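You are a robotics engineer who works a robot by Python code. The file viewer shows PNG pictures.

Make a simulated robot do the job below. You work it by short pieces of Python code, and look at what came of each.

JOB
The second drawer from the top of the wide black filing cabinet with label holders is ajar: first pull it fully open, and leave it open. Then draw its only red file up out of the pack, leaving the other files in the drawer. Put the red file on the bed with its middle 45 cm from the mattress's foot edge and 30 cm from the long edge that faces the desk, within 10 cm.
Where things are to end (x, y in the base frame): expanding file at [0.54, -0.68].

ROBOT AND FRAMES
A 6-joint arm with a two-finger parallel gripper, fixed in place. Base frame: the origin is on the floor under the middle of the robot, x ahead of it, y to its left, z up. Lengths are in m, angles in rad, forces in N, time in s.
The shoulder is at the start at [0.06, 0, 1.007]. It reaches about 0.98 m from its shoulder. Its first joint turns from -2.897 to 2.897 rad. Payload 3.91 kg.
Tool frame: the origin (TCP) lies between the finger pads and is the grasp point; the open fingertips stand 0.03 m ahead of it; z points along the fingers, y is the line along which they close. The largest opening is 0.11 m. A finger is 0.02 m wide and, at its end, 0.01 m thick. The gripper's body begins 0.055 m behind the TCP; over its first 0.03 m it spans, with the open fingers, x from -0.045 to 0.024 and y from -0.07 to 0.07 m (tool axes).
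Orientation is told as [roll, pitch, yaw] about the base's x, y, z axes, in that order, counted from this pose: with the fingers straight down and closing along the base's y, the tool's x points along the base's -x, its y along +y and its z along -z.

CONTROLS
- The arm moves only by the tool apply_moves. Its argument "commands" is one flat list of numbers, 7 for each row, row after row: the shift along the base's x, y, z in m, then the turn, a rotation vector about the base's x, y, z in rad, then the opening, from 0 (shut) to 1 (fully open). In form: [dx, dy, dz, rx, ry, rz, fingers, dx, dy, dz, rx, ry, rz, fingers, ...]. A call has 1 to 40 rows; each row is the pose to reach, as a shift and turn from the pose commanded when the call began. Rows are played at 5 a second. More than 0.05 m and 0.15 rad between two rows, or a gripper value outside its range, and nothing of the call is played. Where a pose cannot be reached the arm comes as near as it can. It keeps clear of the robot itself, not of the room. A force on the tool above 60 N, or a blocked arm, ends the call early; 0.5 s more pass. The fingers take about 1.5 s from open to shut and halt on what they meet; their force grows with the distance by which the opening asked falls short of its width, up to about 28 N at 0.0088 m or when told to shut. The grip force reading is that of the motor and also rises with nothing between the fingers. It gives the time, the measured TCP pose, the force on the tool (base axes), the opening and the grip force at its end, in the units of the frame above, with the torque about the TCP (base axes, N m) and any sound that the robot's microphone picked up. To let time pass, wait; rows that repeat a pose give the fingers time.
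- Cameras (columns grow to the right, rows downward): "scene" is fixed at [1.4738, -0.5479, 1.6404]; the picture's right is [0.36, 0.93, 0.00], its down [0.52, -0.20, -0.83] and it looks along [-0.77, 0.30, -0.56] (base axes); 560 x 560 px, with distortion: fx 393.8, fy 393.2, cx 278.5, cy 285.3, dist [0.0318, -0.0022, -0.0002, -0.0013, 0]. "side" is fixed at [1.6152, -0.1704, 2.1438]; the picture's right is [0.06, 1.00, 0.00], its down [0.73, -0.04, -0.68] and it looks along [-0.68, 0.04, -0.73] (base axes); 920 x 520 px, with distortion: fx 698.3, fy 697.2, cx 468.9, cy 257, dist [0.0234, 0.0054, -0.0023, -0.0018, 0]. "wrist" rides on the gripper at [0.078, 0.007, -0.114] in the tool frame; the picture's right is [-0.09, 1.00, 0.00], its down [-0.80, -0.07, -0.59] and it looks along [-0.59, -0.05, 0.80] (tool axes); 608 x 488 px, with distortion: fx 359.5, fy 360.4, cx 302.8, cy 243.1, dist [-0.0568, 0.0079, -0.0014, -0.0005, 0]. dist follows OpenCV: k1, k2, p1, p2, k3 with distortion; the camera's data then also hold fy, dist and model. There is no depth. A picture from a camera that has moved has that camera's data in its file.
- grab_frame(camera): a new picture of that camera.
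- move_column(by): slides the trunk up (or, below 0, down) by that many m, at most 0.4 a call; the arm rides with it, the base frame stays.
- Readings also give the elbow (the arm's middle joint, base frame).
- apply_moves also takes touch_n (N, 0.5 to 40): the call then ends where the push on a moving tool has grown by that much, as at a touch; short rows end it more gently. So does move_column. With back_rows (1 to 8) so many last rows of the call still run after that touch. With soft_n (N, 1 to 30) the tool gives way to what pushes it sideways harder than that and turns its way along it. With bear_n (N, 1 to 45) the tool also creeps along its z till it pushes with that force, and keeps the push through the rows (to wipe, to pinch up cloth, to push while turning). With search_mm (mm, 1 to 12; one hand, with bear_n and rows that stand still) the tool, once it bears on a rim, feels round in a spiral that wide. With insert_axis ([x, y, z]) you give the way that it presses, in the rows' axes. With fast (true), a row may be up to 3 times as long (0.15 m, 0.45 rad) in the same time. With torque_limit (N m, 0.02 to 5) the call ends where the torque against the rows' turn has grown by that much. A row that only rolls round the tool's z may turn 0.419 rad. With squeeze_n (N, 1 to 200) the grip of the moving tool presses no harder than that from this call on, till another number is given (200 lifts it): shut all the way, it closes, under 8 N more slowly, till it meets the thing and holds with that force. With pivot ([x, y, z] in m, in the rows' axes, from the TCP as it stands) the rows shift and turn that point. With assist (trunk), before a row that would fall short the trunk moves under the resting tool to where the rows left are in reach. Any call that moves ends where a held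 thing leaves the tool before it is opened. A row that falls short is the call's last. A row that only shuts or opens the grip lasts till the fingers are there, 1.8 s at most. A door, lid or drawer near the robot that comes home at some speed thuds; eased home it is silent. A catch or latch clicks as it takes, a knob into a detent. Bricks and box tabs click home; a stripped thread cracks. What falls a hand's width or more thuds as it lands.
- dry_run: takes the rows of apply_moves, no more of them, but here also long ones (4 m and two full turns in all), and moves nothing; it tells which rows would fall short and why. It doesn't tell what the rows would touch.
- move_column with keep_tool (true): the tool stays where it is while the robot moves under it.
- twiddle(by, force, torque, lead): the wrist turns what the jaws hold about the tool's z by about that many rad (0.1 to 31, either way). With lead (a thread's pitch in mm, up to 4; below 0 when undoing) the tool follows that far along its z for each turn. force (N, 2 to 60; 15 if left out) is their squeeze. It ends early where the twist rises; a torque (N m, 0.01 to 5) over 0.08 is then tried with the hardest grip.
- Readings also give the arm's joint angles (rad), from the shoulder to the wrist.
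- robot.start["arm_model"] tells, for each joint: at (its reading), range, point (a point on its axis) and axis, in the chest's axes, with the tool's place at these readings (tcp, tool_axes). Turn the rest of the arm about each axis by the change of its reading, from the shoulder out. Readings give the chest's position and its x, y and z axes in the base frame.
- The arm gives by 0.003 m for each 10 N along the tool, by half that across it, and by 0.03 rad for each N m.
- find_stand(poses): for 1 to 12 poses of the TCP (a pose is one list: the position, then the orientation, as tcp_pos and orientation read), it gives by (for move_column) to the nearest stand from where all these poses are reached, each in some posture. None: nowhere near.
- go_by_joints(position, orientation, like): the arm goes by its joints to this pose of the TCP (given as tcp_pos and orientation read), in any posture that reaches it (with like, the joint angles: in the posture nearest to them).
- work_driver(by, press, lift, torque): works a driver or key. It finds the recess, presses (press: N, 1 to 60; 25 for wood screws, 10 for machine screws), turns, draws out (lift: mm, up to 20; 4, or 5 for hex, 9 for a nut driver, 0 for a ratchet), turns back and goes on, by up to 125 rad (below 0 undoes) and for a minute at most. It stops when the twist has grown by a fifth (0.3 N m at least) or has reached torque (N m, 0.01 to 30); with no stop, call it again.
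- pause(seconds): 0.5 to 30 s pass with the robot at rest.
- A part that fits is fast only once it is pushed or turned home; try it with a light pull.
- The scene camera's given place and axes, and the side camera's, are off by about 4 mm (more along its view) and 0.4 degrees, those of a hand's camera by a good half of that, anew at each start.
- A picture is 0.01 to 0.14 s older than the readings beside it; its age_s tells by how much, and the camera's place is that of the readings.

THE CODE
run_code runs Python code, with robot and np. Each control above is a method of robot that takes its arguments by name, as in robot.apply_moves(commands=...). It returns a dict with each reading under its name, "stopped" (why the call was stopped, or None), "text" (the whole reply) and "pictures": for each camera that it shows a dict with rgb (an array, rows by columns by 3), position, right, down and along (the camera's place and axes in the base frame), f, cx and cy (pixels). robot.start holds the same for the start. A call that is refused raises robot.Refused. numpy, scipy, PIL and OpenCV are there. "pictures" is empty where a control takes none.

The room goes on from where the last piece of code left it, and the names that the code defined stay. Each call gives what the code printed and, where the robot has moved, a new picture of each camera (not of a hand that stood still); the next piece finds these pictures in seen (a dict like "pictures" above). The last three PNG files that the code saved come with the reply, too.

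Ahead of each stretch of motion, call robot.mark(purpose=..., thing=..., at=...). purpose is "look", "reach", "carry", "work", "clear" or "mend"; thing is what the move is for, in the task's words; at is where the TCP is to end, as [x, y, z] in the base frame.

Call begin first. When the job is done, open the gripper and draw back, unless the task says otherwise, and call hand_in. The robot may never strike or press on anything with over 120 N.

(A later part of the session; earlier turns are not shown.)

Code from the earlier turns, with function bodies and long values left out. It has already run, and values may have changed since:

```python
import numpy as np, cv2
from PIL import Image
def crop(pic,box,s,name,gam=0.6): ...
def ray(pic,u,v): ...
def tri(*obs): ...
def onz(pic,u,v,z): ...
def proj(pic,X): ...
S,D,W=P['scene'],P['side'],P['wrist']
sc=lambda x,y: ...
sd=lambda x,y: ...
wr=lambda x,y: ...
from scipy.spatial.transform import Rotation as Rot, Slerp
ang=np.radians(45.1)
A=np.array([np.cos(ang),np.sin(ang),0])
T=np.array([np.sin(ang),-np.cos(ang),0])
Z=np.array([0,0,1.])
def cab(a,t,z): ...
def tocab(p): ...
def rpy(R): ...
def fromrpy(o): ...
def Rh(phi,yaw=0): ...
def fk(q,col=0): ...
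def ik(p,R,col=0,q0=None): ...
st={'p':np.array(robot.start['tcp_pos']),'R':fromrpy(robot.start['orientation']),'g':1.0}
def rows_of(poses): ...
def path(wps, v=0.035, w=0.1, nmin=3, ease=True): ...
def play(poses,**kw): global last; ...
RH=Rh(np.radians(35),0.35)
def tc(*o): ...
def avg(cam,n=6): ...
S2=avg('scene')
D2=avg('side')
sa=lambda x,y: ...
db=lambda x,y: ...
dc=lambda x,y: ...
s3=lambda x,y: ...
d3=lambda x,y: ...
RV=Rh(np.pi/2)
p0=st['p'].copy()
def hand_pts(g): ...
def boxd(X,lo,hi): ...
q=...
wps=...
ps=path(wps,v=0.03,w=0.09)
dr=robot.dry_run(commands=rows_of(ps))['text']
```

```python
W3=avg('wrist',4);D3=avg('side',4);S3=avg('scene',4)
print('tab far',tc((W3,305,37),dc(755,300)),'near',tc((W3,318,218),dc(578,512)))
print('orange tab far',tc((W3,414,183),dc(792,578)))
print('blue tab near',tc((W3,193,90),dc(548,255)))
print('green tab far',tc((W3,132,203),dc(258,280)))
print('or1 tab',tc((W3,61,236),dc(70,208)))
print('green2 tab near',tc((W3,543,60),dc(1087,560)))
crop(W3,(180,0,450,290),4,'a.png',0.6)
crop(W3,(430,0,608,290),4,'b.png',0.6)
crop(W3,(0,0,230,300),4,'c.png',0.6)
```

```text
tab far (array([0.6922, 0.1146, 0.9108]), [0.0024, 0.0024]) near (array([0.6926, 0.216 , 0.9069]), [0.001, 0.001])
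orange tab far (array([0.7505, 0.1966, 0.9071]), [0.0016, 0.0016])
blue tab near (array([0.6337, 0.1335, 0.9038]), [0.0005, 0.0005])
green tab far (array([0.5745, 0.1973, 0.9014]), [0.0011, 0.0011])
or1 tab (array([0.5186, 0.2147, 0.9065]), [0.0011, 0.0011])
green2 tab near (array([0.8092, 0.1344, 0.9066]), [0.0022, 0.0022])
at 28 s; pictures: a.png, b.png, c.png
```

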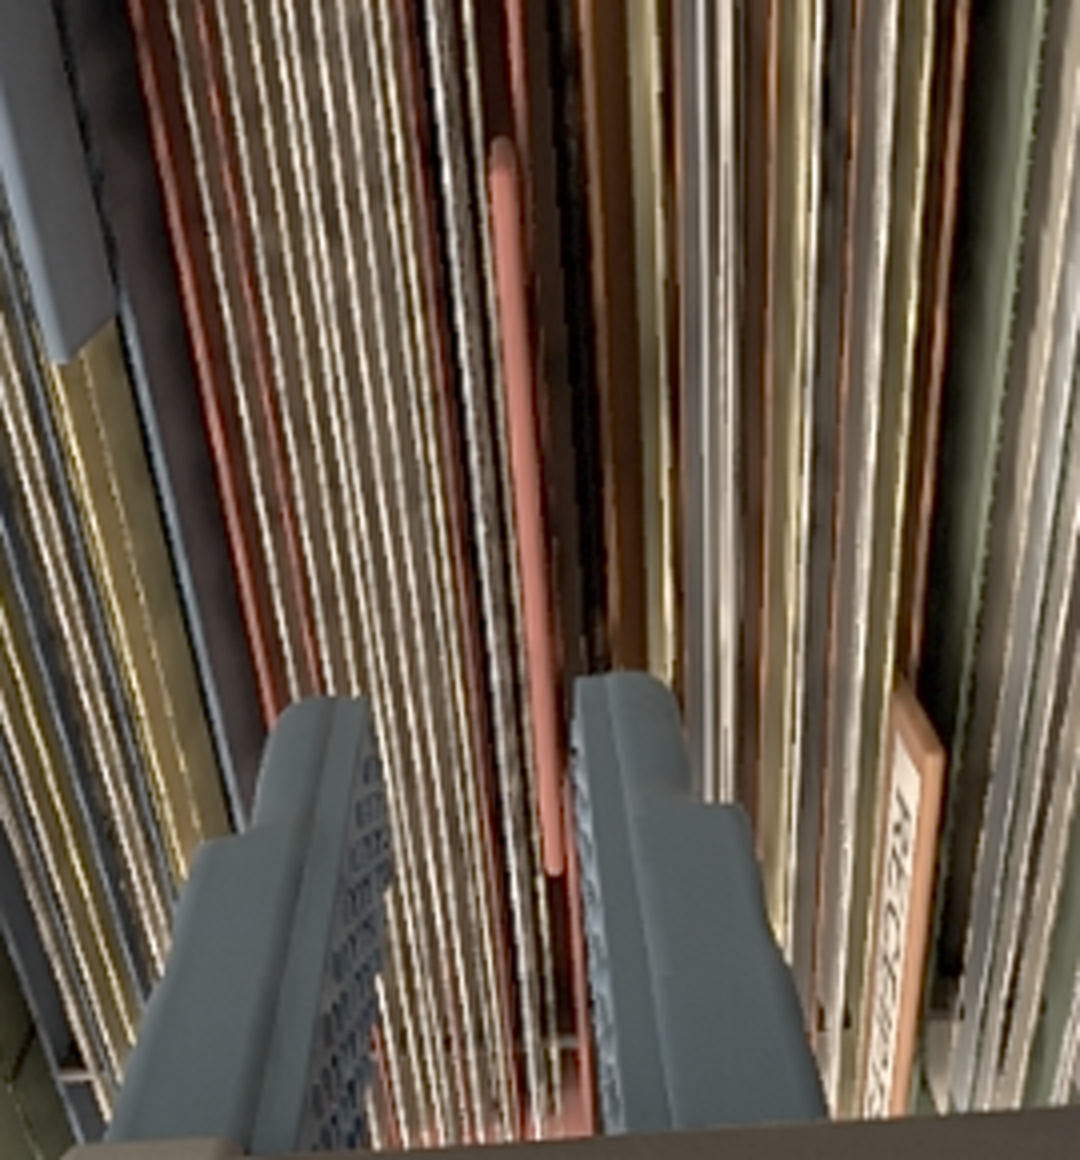

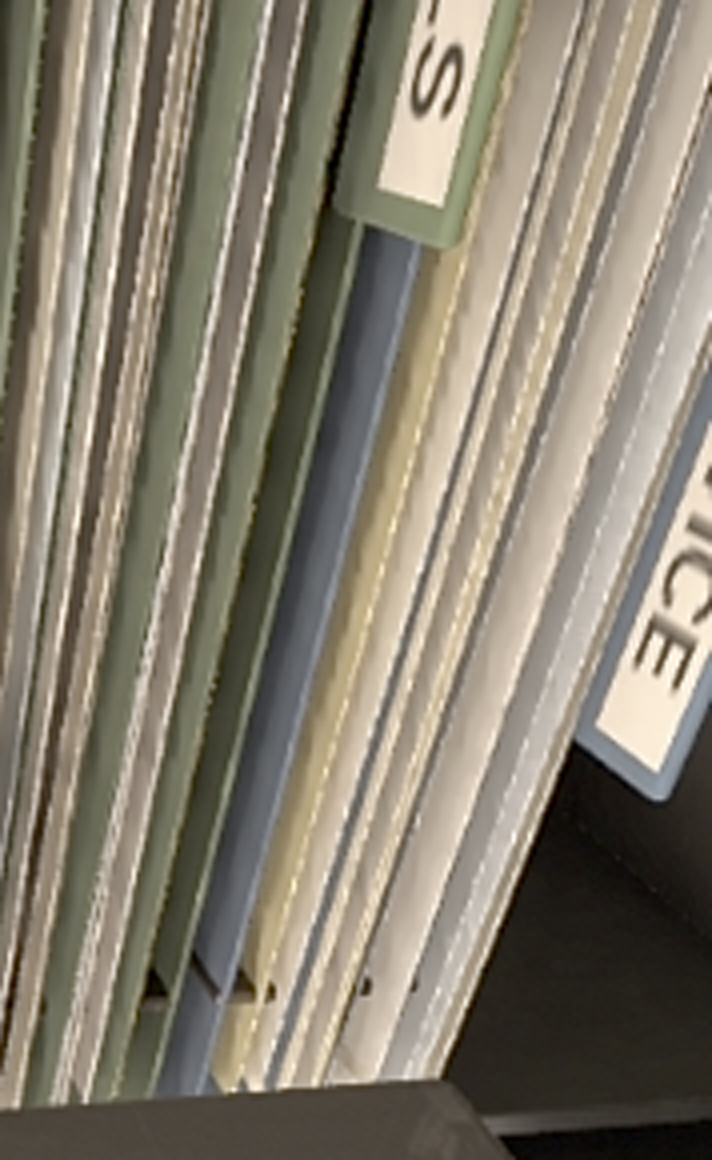

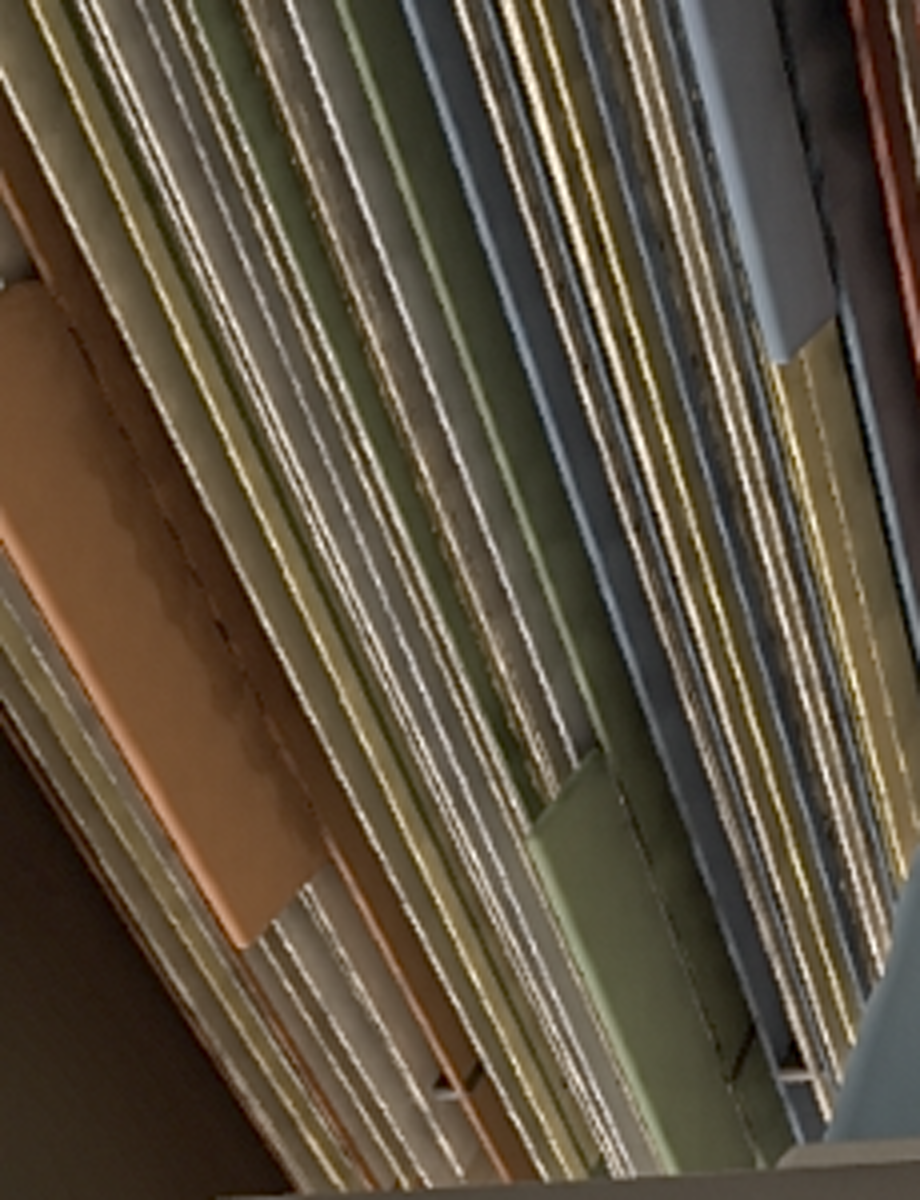

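```python
def ona(pic,u,v,a):
    o,d=ray(pic,u,v);return tocab(o+d*(a-o@A)/(d@A))
def ont(pic,u,v,t):
    o,d=ray(pic,u,v);return tocab(o+d*(t-o@T)/(d@T))
print(ona(W3,61,237,0.5186),ona(W3,82,214,0.5186))
print(ona(W3,541,62,0.8075),ona(W3,513,53,0.8075))
GT=cab(0.694,0.166,0.911)
robot.mark(purpose='reach',thing='red file',at=[float(x) for x in GT])
r=play(path([(cab(0.694,0.166,0.95),RV,0.16),(GT,RV,0.16)],v=0.01),touch_n=3)
```

```text
[0.5186 0.2161 0.9054] [0.5186 0.2159 0.8762]
[0.8075 0.1331 0.9119] [0.8075 0.1335 0.8831]
time_s: 32.0
tcp_pos: [0.6062, 0.3735, 0.9183]
orientation: [-0.009, 0.001, -0.787]
wrist_force: [-0.3, 0.7, 1.5]
torque: [-0.02, 0.0, -0.02]
opening: 0.0179
finger_force: 0.1
joint angles: [-0.6, 0.946, 0.0, 1.278, 0.0, 0.925, 1.388]
elbow: [0.3439, 0.1931, 1.309]
joints allow a turn about the tool's z of: [1.571, -4.363]
trunk travel left (down, up): [-0.531, 0.079]
chest position: [-0.0002, -0.0001, 1.114]
chest axes: [[1.0, 0.0, -0.0001], [0.0, 1.0, -0.0001], [0.0001, 0.0001, 1.0]]
stopped in row 10: the force on the tool changed by as much as was asked; the commanded pose now lies on the row's line, as far along as the tool got
cab tcp [0.6925 0.1658 0.9183] cab F [ 0.2841 -0.7066  1.5   ]
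at 32 s; pictures: scene, wrist, side
```

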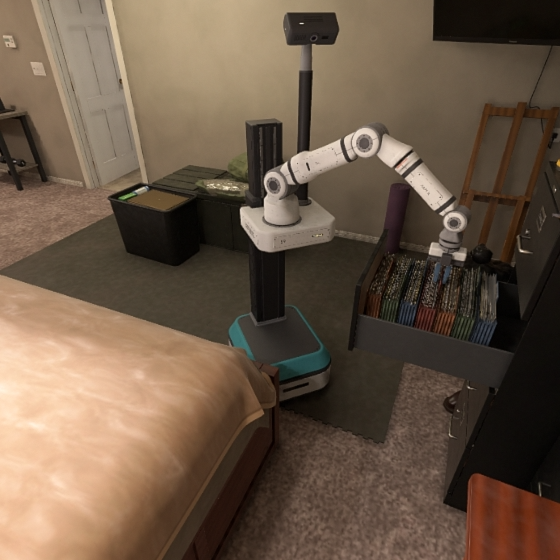

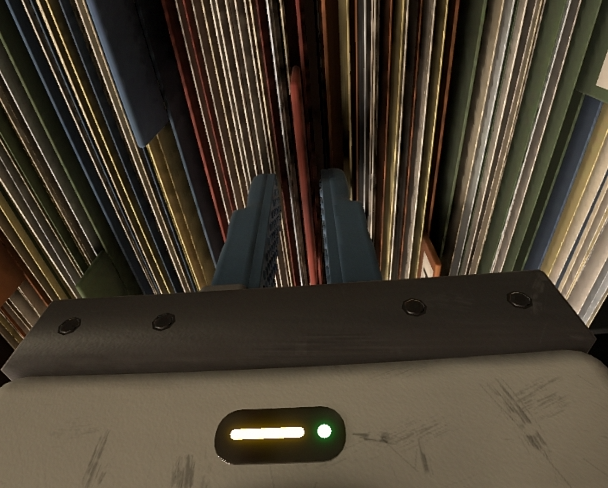

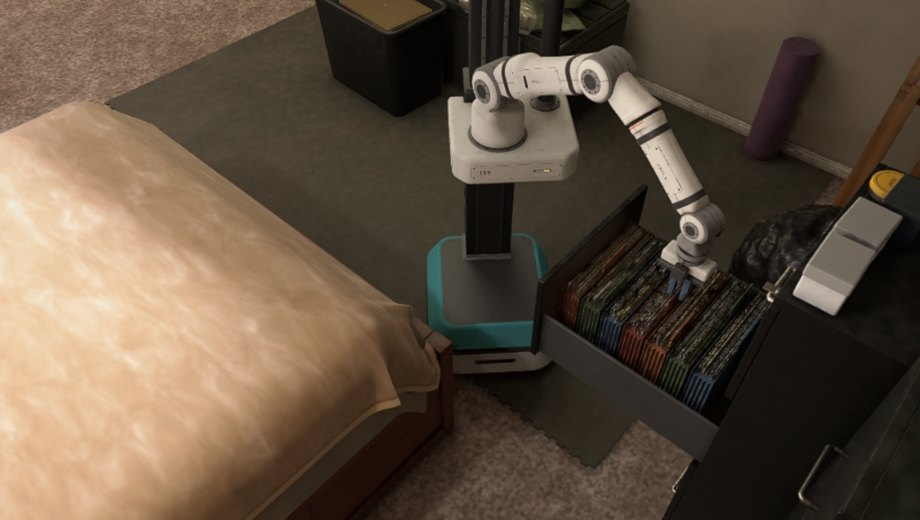

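```python
W4=avg('wrist',4)
print('blue tab near',tc((W3,195,90),(W4,141,148)))
print('blue tab base',tc((W3,208,79),(W4,168,120)))
print('tab far',tc((W3,305,35),(W4,295,67)))
print('green base',tc((W3,513,53),(W4,579,92)))
print('orange',tc((W3,414,187),(W4,439,261)))
crop(W4,(200,40,420,300),4,'a.png',0.6)
pg=cab(0.6938,0.166,0.9195)
r=play([(pg,st['R'],0.0)])
```

```text
blue tab near (array([0.6351, 0.133 , 0.9042]), [0.0006, 0.0006])
blue tab base (array([0.6316, 0.1356, 0.8626]), [0.001, 0.001])
tab far (array([0.6937, 0.118 , 0.8627]), [0.0005, 0.0005])
green base (array([0.8097, 0.1337, 0.8793]), [0.0006, 0.0006])
orange (array([0.7561, 0.2057, 0.8946]), [0.0001, 0.0001])
time_s: 32.7
tcp_pos: [0.6068, 0.374, 0.9187]
orientation: [-0.005, 0.003, -0.787]
wrist_force: [-0.1, 0.2, 0.2]
torque: [0.02, -0.07, 0.01]
opening: 0.0027
finger_force: 28.0
joint angles: [-0.6, 0.946, 0.0, 1.278, 0.0, 0.925, 1.388]
elbow: [0.3439, 0.1931, 1.309]
joints allow a turn about the tool's z of: [1.571, -4.363]
trunk travel left (down, up): [-0.531, 0.079]
chest position: [-0.0001, -0.0002, 1.114]
chest axes: [[1.0, 0.0, -0.0002], [0.0, 1.0, 0.0], [0.0002, 0.0, 1.0]]
cab tcp [0.6932 0.1658 0.9187] cab F [ 0.0711 -0.212   0.2   ]
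at 33 s; pictures: scene, wrist, side, a.png
```

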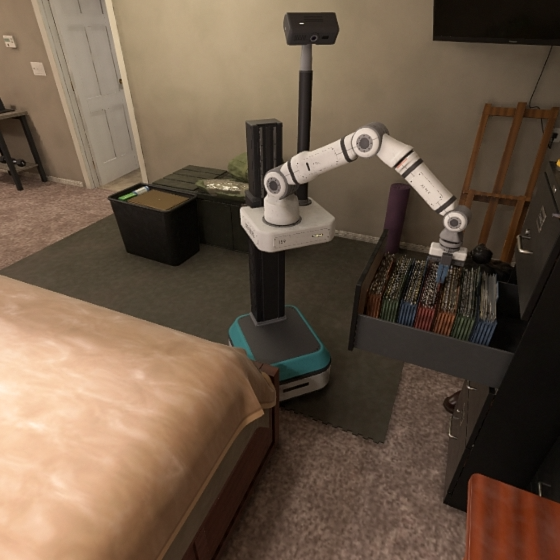

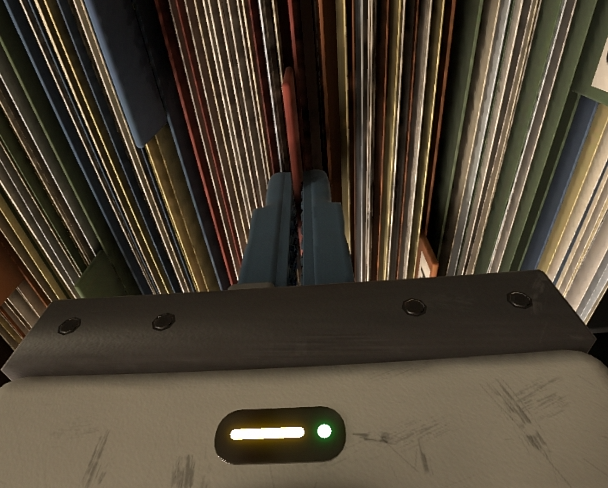

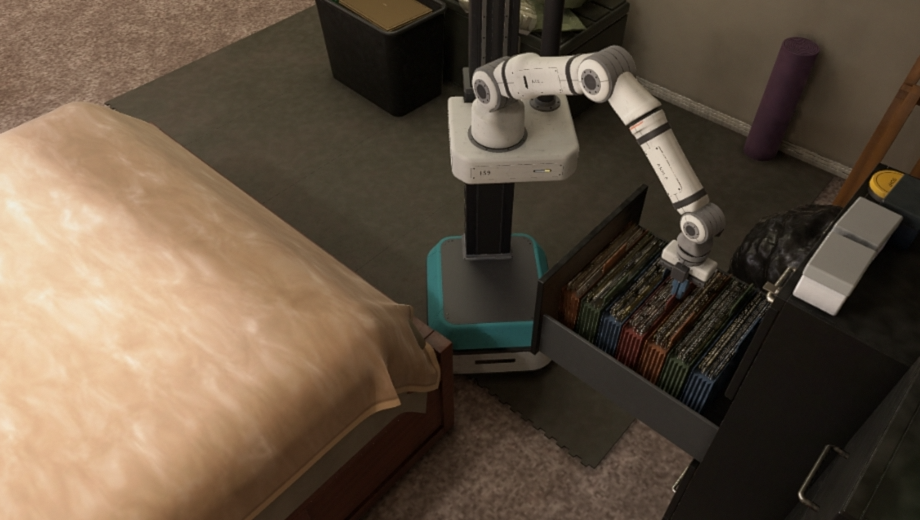

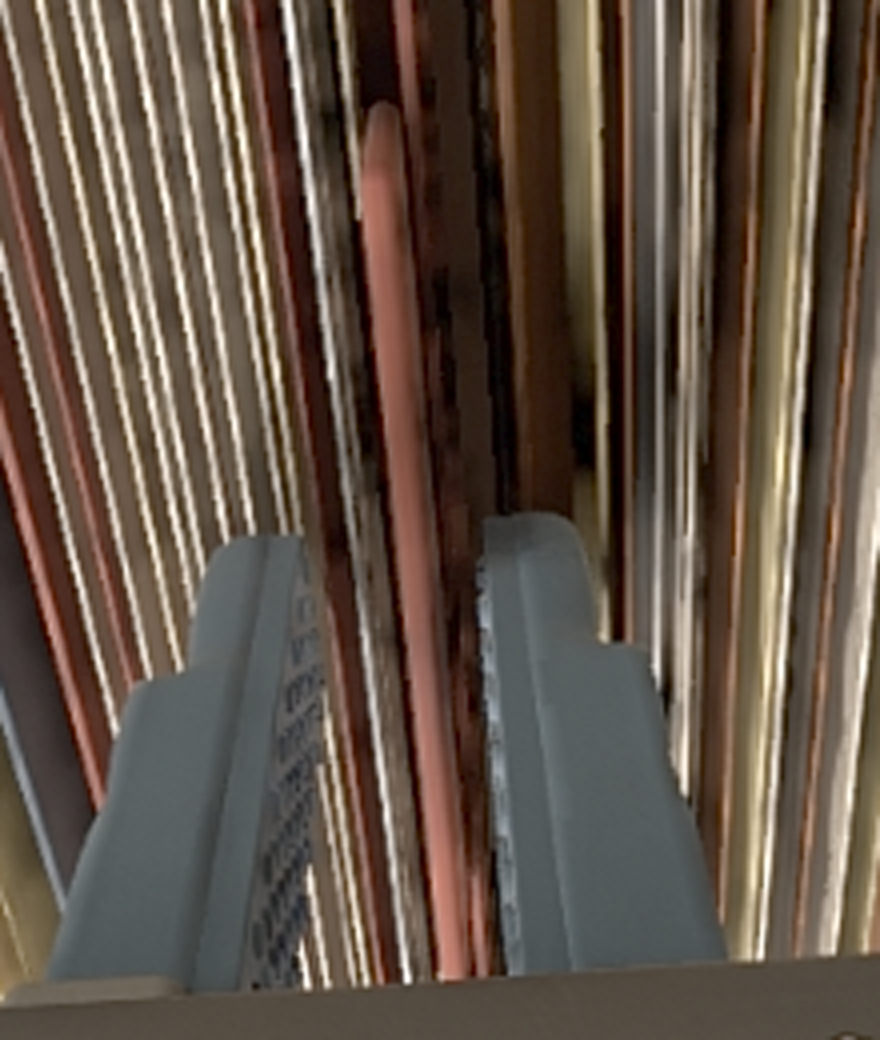

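```python
W5=seen['wrist']
robot.mark(purpose='carry',thing='red file',at=[float(x) for x in pg+0.26*Z])
r=play(path([(pg+0.09*Z,st['R'],0)],v=0.011))
crop(r['pictures']['wrist'],(150,0,450,300),3,'a.png',0.6) if 'wrist' in r['pictures'] else None
```

```text
time_s: 35.3
tcp_pos: [0.6076, 0.3742, 1.0103]
orientation: [-0.004, 0.001, -0.791]
wrist_force: [0.4, -0.1, -4.2]
torque: [0.06, -0.07, -0.04]
opening: 0.0026
finger_force: 28.1
joint angles: [-0.6, 0.829, 0.0, 1.236, 0.0, 1.084, 1.388]
elbow: [0.3225, 0.1822, 1.3469]
joints allow a turn about the tool's z of: [1.571, -4.363]
trunk travel left (down, up): [-0.531, 0.079]
chest position: [0.0001, -0.0, 1.114]
chest axes: [[1.0, 0.0, -0.0004], [0.0, 1.0, -0.0002], [0.0004, 0.0002, 1.0]]
cab tcp [0.6939 0.1663 1.0103] cab F [ 0.2115  0.3539 -4.2   ]
at 35 s; pictures: scene, wrist, side
```

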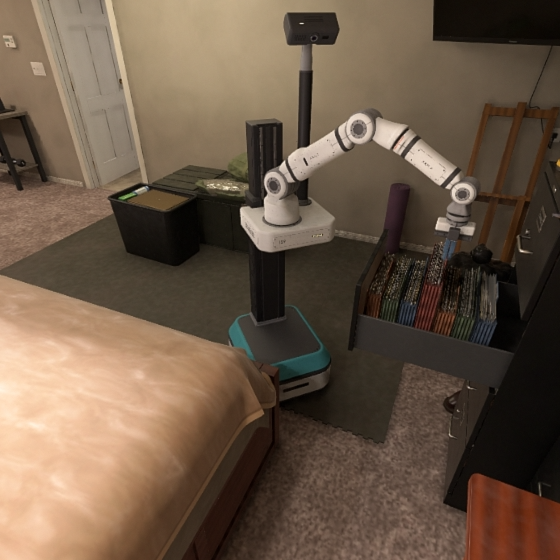

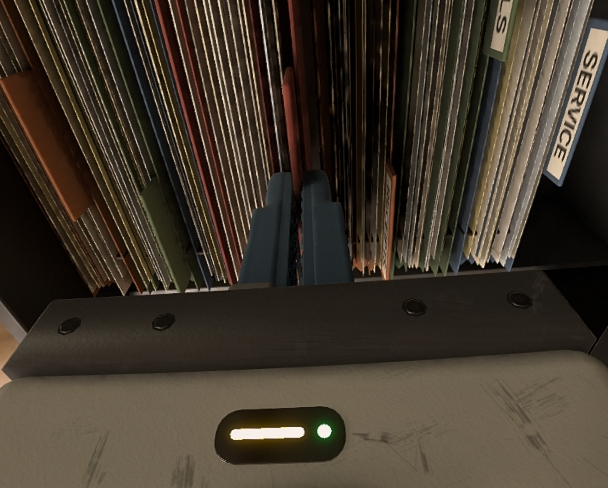

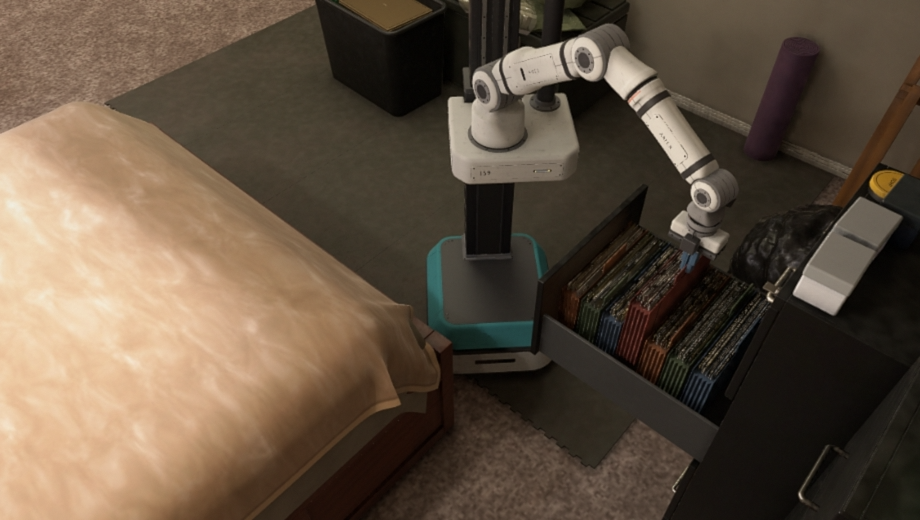

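```python
RG=st['R'].copy()
top=cab(0.675,0.185,1.225)
robot.mark(purpose='carry',thing='red file',at=[float(x) for x in top])
ps=path([(pg+0.245*Z,RG,0),(top,RG,0)],v=0.018)
dr=robot.dry_run(commands=rows_of(ps))['text'];print(dr)
if dr=='every row is in reach':
    r=play(ps)
    S5=avg('scene',4);D5=avg('side',4)
    crop(S5,(390,130,530,330),6,'a.png',0.6)
    crop(D5,(590,160,780,380),5,'b.png',0.6)
```

```text
every row is in reach
time_s: 39.5
tcp_pos: [0.6067, 0.347, 1.2234]
orientation: [-0.004, 0.0, -0.786]
wrist_force: [-0.8, 0.0, -4.2]
torque: [0.11, -0.09, 0.0]
opening: 0.0026
finger_force: 27.7
joint angles: [-0.565, 0.668, 0.0, 0.939, 0.0, 1.539, 1.353]
elbow: [0.2929, 0.1444, 1.3953]
joints allow a turn about the tool's z of: [1.571, -4.363]
trunk travel left (down, up): [-0.531, 0.079]
chest position: [0.0001, -0.0001, 1.114]
chest axes: [[1.0, 0.0, -0.0004], [0.0, 1.0, -0.0001], [0.0004, 0.0001, 1.0]]
cab tcp [0.674  0.1848 1.2234] cab F [-0.5647 -0.5667 -4.2   ]
at 39 s; pictures: scene, wrist, side, a.png, b.png
```

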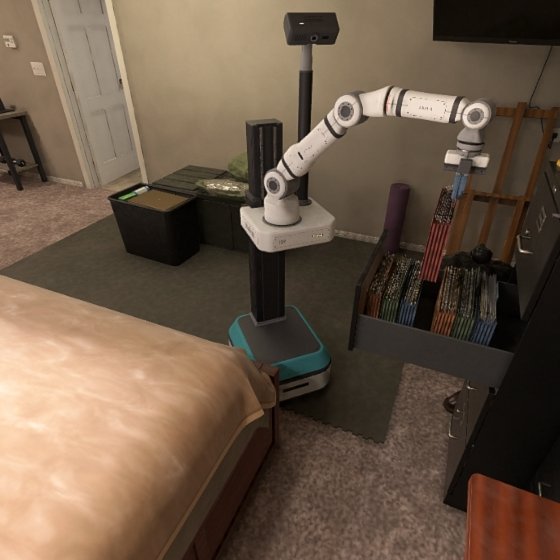

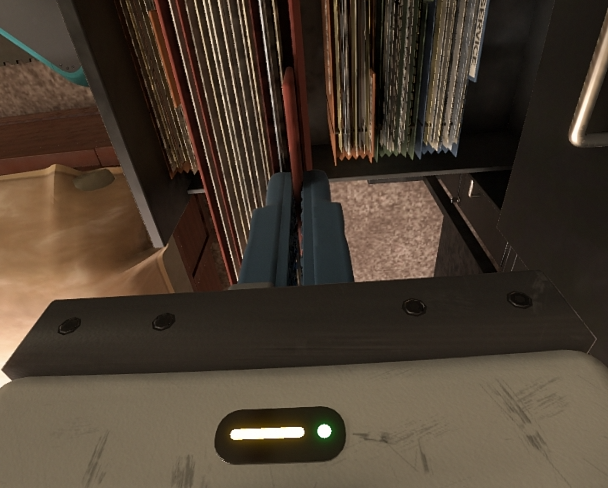

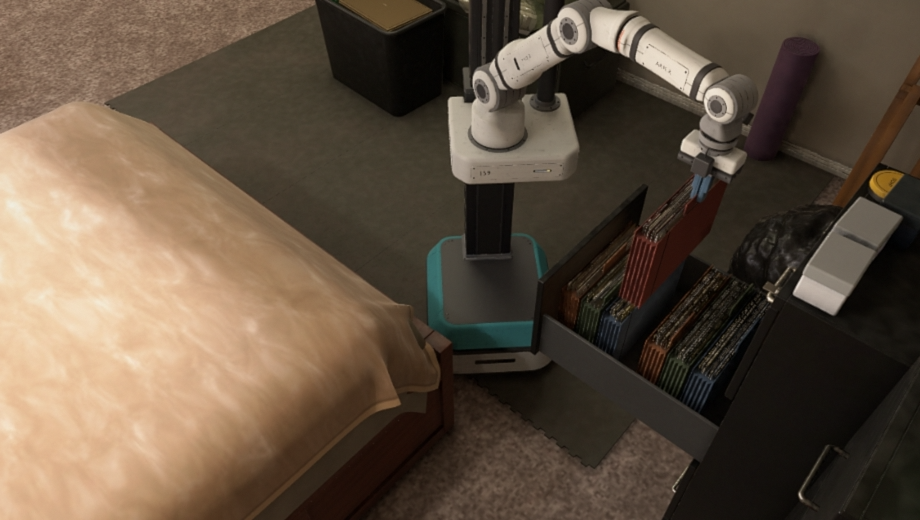

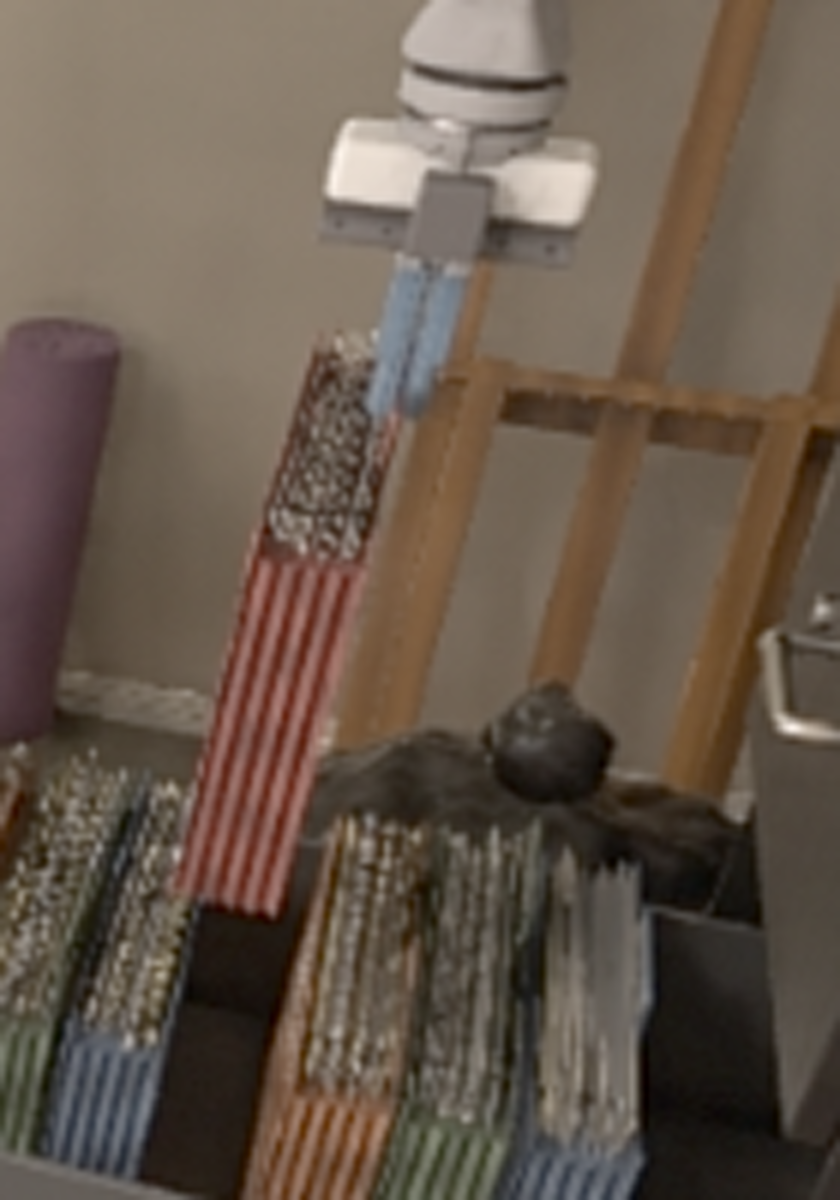

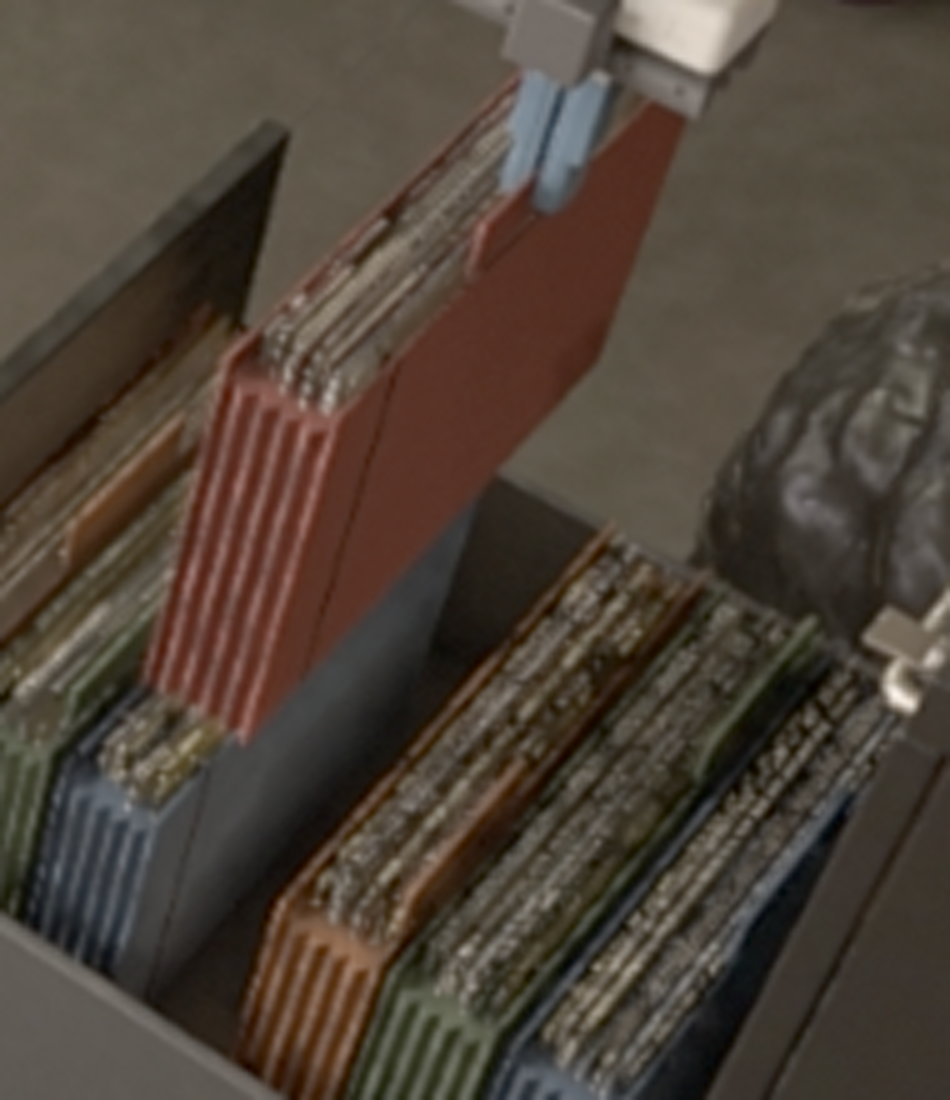

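```python
s5=lambda x,y:(S5,390+(x+.5)/6-.5,130+(y+.5)/6-.5)
d5=lambda x,y:(D5,590+(x+.5)/5-.5,160+(y+.5)/5-.5)
p=np.array(last['tcp_pos']);R=fromrpy(last['orientation'])
for n,a_,b_ in [('bot back',(277,917),(246,742)),('bot front',(176,893),(143,683)),('top front',(254,535),(224,358)),('top back',(366,555),(340,418)),('tip',(420,418),(545,212))]:
    x,e=tri(s5(*a_),d5(*b_));print(n,tocab(x),R.T@(x-p),e)
print(ona(*d5(600,360),0.677),ona(*d5(246,742),0.677),ona(*d5(340,418),0.677))
# plane sweep for the bed
xs=np.arange(0.15,1.0,0.004);ys=np.arange(-1.1,-0.3,0.004)
XX,YY=np.meshgrid(xs,ys,indexing='ij')
def warp(pic,z,off=(0,0)):
    uv=proj(pic,np.stack([XX.ravel()+off[0],YY.ravel()+off[1],np.full(XX.size,z)],1)).astype(np.float32).reshape(*XX.shape,2)
    g=np.log(pic['rgb'][...,2].astype(np.float32)+5)
    w=cv2.remap(g,uv[...,0],uv[...,1],cv2.INTER_LINEAR)
    return cv2.GaussianBlur(w,(0,0),1)-cv2.GaussianBlur(w,(0,0),6)
x,_=tri(s3(418,373),d3(503,492))
offS=onz(*s3(418,373),x[2])-x;offD=onz(*d3(503,492),x[2])-x;print(offS,offD)
zs=np.arange(0.62,0.84,0.005);sc_=[]
for z in zs:
    a_=warp(S2,z,offS);b_=warp(D2,z,offD);f=lambda m:cv2.GaussianBlur(m,(0,0),8)
    sc_.append(f(a_*b_)/np.sqrt(f(a_*a_)*f(b_*b_)+1e-12))
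sc_=np.array(sc_);HZ=zs[sc_.argmax(0)];CF=sc_.max(0)
tg=np.array([0.54,-0.68,0]);print(tocab(tg))
for dt in np.arange(-0.3,0.21,0.05):
    row=[]
    for da in np.arange(-0.2,0.21,0.05):
        q_=tg+da*A+dt*T;i=int(round((q_[0]-xs[0])/.004));j=int(round((q_[1]-ys[0])/.004))
        row.append('%.3f(%.1f)'%(HZ[i,j],CF[i,j]))
    print('%5.2f'%dt,' '.join(row))
```

```text
bot back [0.6803 0.3409 0.9924] [-0.1561  0.0075  0.231 ] [0.004, 0.004]
bot front [0.6317 0.3462 0.9971] [-0.1615 -0.041   0.2264] [0.0041, 0.0041]
top front [0.629  0.3403 1.1876] [-0.1556 -0.0445  0.036 ] [0.0032, 0.0032]
top back [0.6778 0.3349 1.184 ] [-0.1501  0.0042  0.0394] [0.0028, 0.0028]
tip [0.6874 0.2041 1.2042] [-0.0192  0.0134  0.0192] [0.0042, 0.0042]
[0.677  0.0355 0.9933] [0.677  0.3396 0.9944] [0.677  0.3385 1.1898]
[0.006  0.0034 0.    ] [-0.0052 -0.0041  0.    ]
[-0.1005  0.8625  0.    ]
-0.30 0.780(0.1) 0.765(0.1) 0.770(0.1) 0.740(0.1) 0.740(0.1) 0.745(0.1) 0.620(0.1) 0.620(0.2) 0.640(0.3)
-0.25 0.750(0.3) 0.760(0.2) 0.735(0.4) 0.735(0.5) 0.740(0.6) 0.745(0.6) 0.750(0.3) 0.635(0.2) 0.720(0.3)
-0.20 0.760(0.6) 0.770(0.5) 0.745(0.6) 0.740(0.7) 0.745(0.8) 0.750(0.8) 0.755(0.7) 0.745(0.6) 0.730(0.6)
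-0.15 0.750(0.8) 0.750(0.8) 0.750(0.8) 0.750(0.8) 0.750(0.9) 0.755(0.9) 0.755(0.9) 0.750(0.8) 0.740(0.8)
-0.10 0.760(1.0) 0.760(1.0) 0.755(1.0) 0.755(1.0) 0.760(1.0) 0.760(1.0) 0.760(1.0) 0.755(1.0) 0.750(0.9)
-0.05 0.760(1.0) 0.760(1.0) 0.760(1.0) 0.760(1.0) 0.760(1.0) 0.760(1.0) 0.760(1.0) 0.760(1.0) 0.750(0.9)
-0.00 0.760(1.0) 0.760(1.0) 0.760(1.0) 0.760(1.0) 0.760(1.0) 0.760(1.0) 0.760(1.0) 0.760(1.0) 0.750(0.9)
 0.05 0.760(0.9) 0.765(1.0) 0.765(1.0) 0.765(1.0) 0.765(1.0) 0.765(1.0) 0.765(1.0) 0.760(1.0) 0.755(0.9)
 0.10 0.760(0.3) 0.760(0.8) 0.765(1.0) 0.765(1.0) 0.765(1.0) 0.765(1.0) 0.765(1.0) 0.765(1.0) 0.760(1.0)
 0.15 0.805(0.2) 0.745(0.3) 0.755(0.7) 0.765(1.0) 0.765(1.0) 0.765(1.0) 0.765(1.0) 0.765(1.0) 0.760(1.0)
 0.20 0.750(0.4) 0.785(0.3) 0.765(0.3) 0.765(0.5) 0.770(0.9) 0.770(1.0) 0.770(1.0) 0.770(1.0) 0.760(0.9)
at 39 s; pictures: none, as the robot has not moved
```

```python
print('desk corner',onz(S,470,475,0.75))
sh=np.array([0.06,0,0]);U=(tg-sh)/np.linalg.norm(tg-sh);azU=np.arctan2(U[1],U[0])
def Rr(az,phi):
    u=np.array([np.cos(az),np.sin(az),0]);z=np.cos(phi)*u-np.sin(phi)*Z;y=np.sin(phi)*u+np.cos(phi)*Z
    return np.stack([np.cross(y,z),y,z],1)
piv_t=np.array([0,-0.046,0.231])
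PV=tg+0.097*U+0.757*Z
ph0=np.radians(52)
Rtd=Rr(azU,ph0);ptd=PV-Rtd@piv_t;print(ptd)
pa=ptd+0.03*Z
p0=st['p'].copy();d0=p0-sh;az0=np.arctan2(d0[1],d0[0]);r0=np.hypot(*d0[:2]);r1=np.hypot(*(pa-sh)[:2])
n=36;wt=np.ones(n);wt[:4]=[.2,.45,.7,.9];wt[-5:]=[.9,.75,.55,.35,.15];ss=np.cumsum(wt)/wt.sum()
sm=lambda x:(lambda c:c*c*(3-2*c))(np.clip(x,0,1))
dR=Rot.from_matrix(st['R']@Rr(ang,np.pi/2).T).as_rotvec()
carry=[]
for s in ss:
    az=az0+(azU-az0)*s;rr=r0+(r1-r0)*sm((s-0.2)/0.8);z=p0[2]+(pa[2]-p0[2])*np.clip((s-0.35)/0.65,0,1)**1.6
    R_=Rot.from_rotvec(dR*(1-s)).as_matrix()@Rr(az+(ang-az0)*(1-sm(s/0.8)),np.pi/2+(ph0-np.pi/2)*sm((s-0.1)/0.9))
    carry.append((sh+np.array([rr*np.cos(az),rr*np.sin(az),z]),R_,0))
fc=np.array([[x,y,z] for x in np.linspace(-.155,.155,9) for y in(-.046,.004) for z in(.034,.231)])
q=np.array(last['joint angles']);pp=p0
lay=[(PV-Rr(azU,f)@piv_t,Rr(azU,f),0) for f in np.radians([52,45,35,25,15,7])]
for p,R,g in carry+lay:
    q,e,ok=ik(p,R,0.098,q);X=np.array([tocab(p+R@x) for x in fc])
    print(p,round(np.linalg.norm(p-pp),3),'drawer',round(boxd(X,(0.446,-0.06,0.67),(0.91,0.39,0.955)),3),'low',round(X[:,2].min(),3),np.round(q,2),ok);pp=p
print(robot.dry_run(commands=rows_of(carry))['text'])
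print(robot.dry_run(commands=rows_of(carry[1::2]+lay))['text'])
```

```text
desk corner [1.1431 0.0606 0.75  ]
[ 0.5348 -0.6727  0.9674]
[0.6108 0.3423 1.225 ] 0.006 drawer 0.039 low 0.994 [-0.56  0.68  0.    0.89 -0.    1.58  1.35] True
[0.618  0.3304 1.225 ] 0.014 drawer 0.039 low 0.994 [-0.54  0.68  0.    0.89 -0.    1.58  1.35] True
[0.6287 0.3116 1.225 ] 0.022 drawer 0.039 low 0.994 [-0.5   0.68  0.    0.89 -0.    1.58  1.35] True
[0.6415 0.287  1.225 ] 0.028 drawer 0.039 low 0.994 [-0.46  0.68  0.    0.9  -0.    1.58  1.36] True
[0.6545 0.259  1.225 ] 0.031 drawer 0.039 low 0.994 [-0.41  0.68  0.    0.9  -0.    1.58  1.36] True
[0.6662 0.2304 1.225 ] 0.031 drawer 0.039 low 0.994 [-0.36  0.68  0.    0.9  -0.    1.57  1.37] True
[0.6765 0.2013 1.225 ] 0.031 drawer 0.039 low 0.994 [-0.32  0.67  0.    0.91 -0.    1.56  1.38] True
[0.6854 0.1717 1.225 ] 0.031 drawer 0.038 low 0.993 [-0.27  0.66  0.    0.93  0.    1.54  1.38] True
[0.6934 0.1418 1.225 ] 0.031 drawer 0.037 low 0.992 [-0.22  0.65  0.    0.94  0.    1.52  1.39] True
[0.7015 0.1119 1.225 ] 0.031 drawer 0.037 low 0.992 [-0.17  0.64  0.    0.95  0.01  1.5   1.4 ] True
[0.7095 0.0816 1.225 ] 0.031 drawer 0.036 low 0.991 [-0.12  0.64  0.    0.96  0.01  1.47  1.41] True
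[0.7173 0.051  1.225 ] 0.032 drawer 0.035 low 0.99 [-0.07  0.64  0.    0.96  0.01  1.44  1.43] True
[0.7248 0.0198 1.225 ] 0.032 drawer 0.035 low 0.99 [-0.03  0.64  0.    0.96  0.01  1.42  1.44] True
[ 0.7318 -0.012   1.223 ] 0.033 drawer 0.034 low 0.987 [0.02 0.64 0.   0.97 0.02 1.38 1.45] True
[ 0.7381 -0.0445  1.2193] 0.033 drawer 0.057 low 0.983 [0.07 0.65 0.   0.97 0.02 1.34 1.46] True
[ 0.7435 -0.0776  1.2143] 0.034 drawer 0.091 low 0.978 [0.12 0.65 0.   0.98 0.02 1.29 1.47] True
[ 0.748  -0.1115  1.2082] 0.035 drawer 0.13 low 0.973 [0.17 0.66 0.   0.99 0.02 1.24 1.48] True
[ 0.7512 -0.1461  1.2012] 0.035 drawer 0.17 low 0.966 [0.21 0.67 0.   1.   0.02 1.19 1.5 ] True
[ 0.753  -0.1814  1.1932] 0.036 drawer 0.211 low 0.959 [0.26 0.68 0.   1.01 0.02 1.14 1.51] True
[ 0.7533 -0.2172  1.1844] 0.037 drawer 0.252 low 0.951 [0.31 0.69 0.   1.01 0.01 1.08 1.52] True
[ 0.7518 -0.2535  1.1749] 0.038 drawer 0.283 low 0.943 [0.35 0.71 0.   1.02 0.01 1.03 1.53] True
[ 0.7484 -0.2901  1.1645] 0.038 drawer 0.303 low 0.934 [0.4  0.72 0.   1.03 0.01 0.97 1.54] True
[ 0.7429 -0.3269  1.1535] 0.039 drawer 0.325 low 0.925 [0.45 0.74 0.   1.04 0.01 0.91 1.55] True
[ 0.7352 -0.3637  1.1418] 0.039 drawer 0.348 low 0.916 [0.49 0.76 0.   1.04 0.   0.86 1.56] True
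[ 0.7252 -0.4003  1.1295] 0.04 drawer 0.374 low 0.906 [ 0.54  0.78  0.    1.05 -0.    0.8   1.57] True
[ 0.7128 -0.4365  1.1165] 0.04 drawer 0.401 low 0.895 [ 0.59  0.8   0.    1.05 -0.    0.75  1.57] True
[ 0.698  -0.4721  1.1029] 0.041 drawer 0.429 low 0.883 [ 0.64  0.82  0.    1.05 -0.    0.7   1.57] True
[ 0.6806 -0.5067  1.0888] 0.041 drawer 0.457 low 0.871 [ 0.68  0.84  0.    1.06 -0.    0.65  1.57] True
[ 0.6607 -0.5401  1.074 ] 0.042 drawer 0.485 low 0.859 [ 0.73  0.87  0.    1.06 -0.    0.6   1.57] True
[ 0.6383 -0.572   1.0587] 0.042 drawer 0.514 low 0.845 [ 0.78  0.89  0.    1.06 -0.    0.55  1.57] True
[ 0.6135 -0.6022  1.0428] 0.042 drawer 0.542 low 0.831 [ 0.83  0.91  0.    1.07 -0.    0.51  1.57] True
[ 0.5891 -0.6276  1.0281] 0.038 drawer 0.567 low 0.817 [ 0.87  0.94  0.    1.07 -0.    0.48  1.57] True
[ 0.5673 -0.6474  1.0155] 0.032 drawer 0.587 low 0.805 [ 0.91  0.95  0.    1.07 -0.    0.45  1.57] True
[ 0.5506 -0.661   1.0061] 0.024 drawer 0.602 low 0.796 [ 0.93  0.96  0.    1.08 -0.    0.44  1.57] True
[ 0.5396 -0.6692  1.    ] 0.015 drawer 0.611 low 0.79 [ 0.95  0.97  0.    1.08 -0.    0.43  1.57] True
[ 0.5348 -0.6727  0.9974] 0.006 drawer 0.614 low 0.787 [ 0.96  0.97  0.    1.08 -0.    0.42  1.57] True
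[ 0.5348 -0.6727  0.9674] 0.03 drawer 0.614 low 0.757 [ 0.96  1.01  0.    1.09 -0.    0.37  1.57] True
[ 0.5205 -0.6524  0.9529] 0.029 drawer 0.599 low 0.757 [ 0.96  0.95  0.    1.33 -0.    0.08  1.57] True
[ 0.502  -0.6262  0.9272] 0.041 drawer 0.58 low 0.757 [ 0.96  0.93  0.    1.56  0.   -0.3   1.57] True
[ 0.4864 -0.6041  0.8963] 0.041 drawer 0.565 low 0.757 [ 0.96  0.98  0.    1.69  0.   -0.67  1.57] True
[ 0.4741 -0.5867  0.8612] 0.041 drawer 0.555 low 0.757 [ 0.96  1.09  0.    1.74  0.   -1.    1.57] True
[ 0.467  -0.5765  0.8308] 0.033 drawer 0.551 low 0.757 [ 0.96  1.21  0.    1.72  0.   -1.24  1.57] True
every row is in reach
every row is in reach
at 39 s; pictures: scene, wrist, side
```

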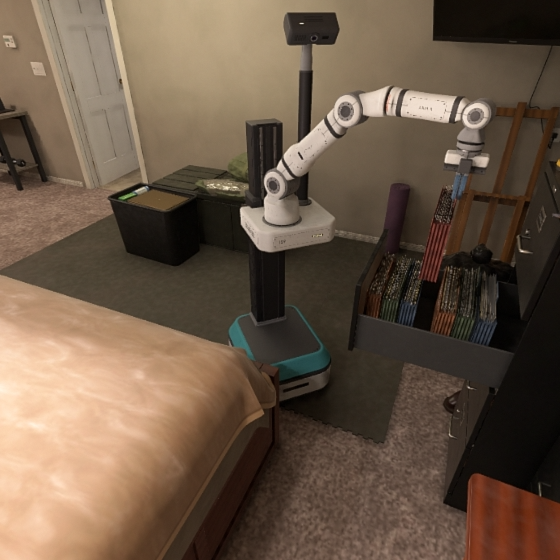

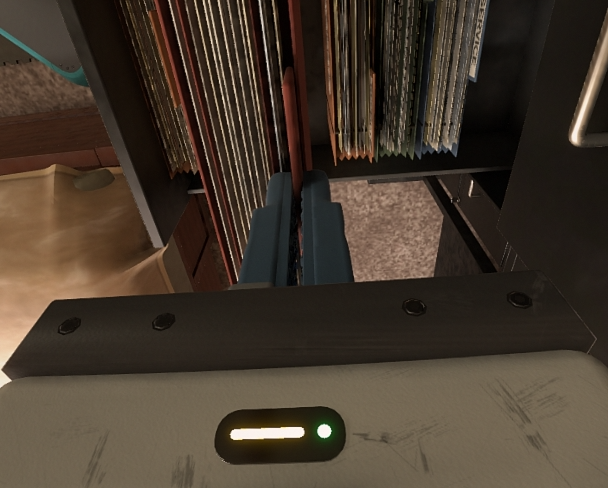

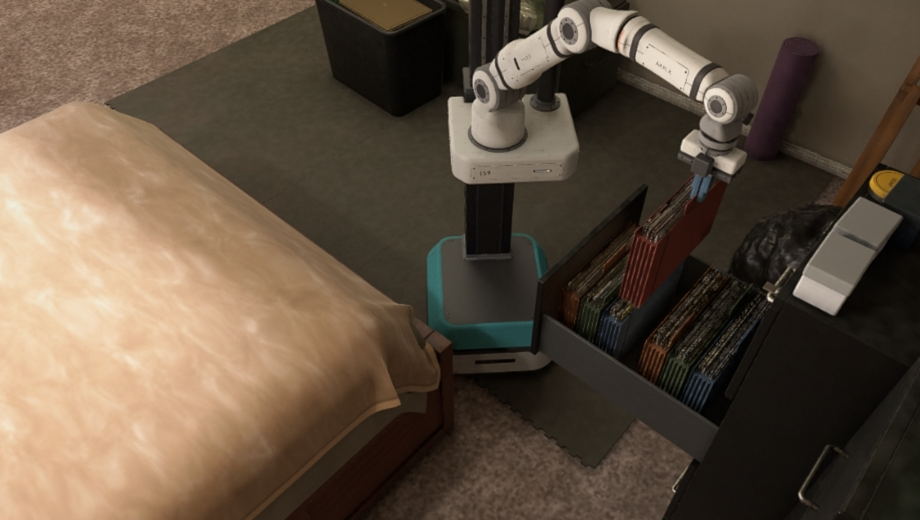

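```python
robot.mark(purpose='carry',thing='red file',at=[float(x) for x in lay[-1][0]])
r=play(carry)
S6=avg('scene',3);D6=avg('side',3)
def overlay(pic,box,s,name):
    crop(pic,box,s,name,0.8);im=np.array(Image.open(name))
    p=np.array(last['tcp_pos']);R=fromrpy(last['orientation'])
    for x in(-.152,.152):
        for y in(-.046,.004):
            for z in(.034,.231):
                u,v=proj(pic,p+R@np.array([x,y,z]))[0]
                cv2.circle(im,(int((u-box[0]+.5)*s),int((v-box[1]+.5)*s)),3,(0,255,0),-1)
    Image.fromarray(im).save(name)
overlay(S6,(10,220,210,440),5,'a.png');overlay(D6,(90,170,330,410),4,'b.png')
```

```text
time_s: 47.7
tcp_pos: [0.5354, -0.6722, 0.9978]
orientation: [0.66, -0.002, -2.526]
wrist_force: [-0.2, 0.2, -4.5]
torque: [0.23, 0.17, -0.01]
opening: 0.0026
finger_force: 28.2
joint angles: [0.956, 0.984, 0.0, 1.087, -0.002, 0.408, 1.571]
elbow: [0.2628, -0.2874, 1.293]
joints allow a turn about the tool's z of: [1.396, -4.538]
trunk travel left (down, up): [-0.531, 0.079]
chest position: [0.0001, -0.0005, 1.114]
chest axes: [[1.0, 0.0, -0.0004], [0.0, 1.0, 0.0004], [0.0004, -0.0004, 1.0]]
cab tcp [-0.0982  0.8537  0.9978] cab F [ 0.0005 -0.2828 -4.5   ]
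at 48 s; pictures: scene, wrist, side, a.png, b.png
```

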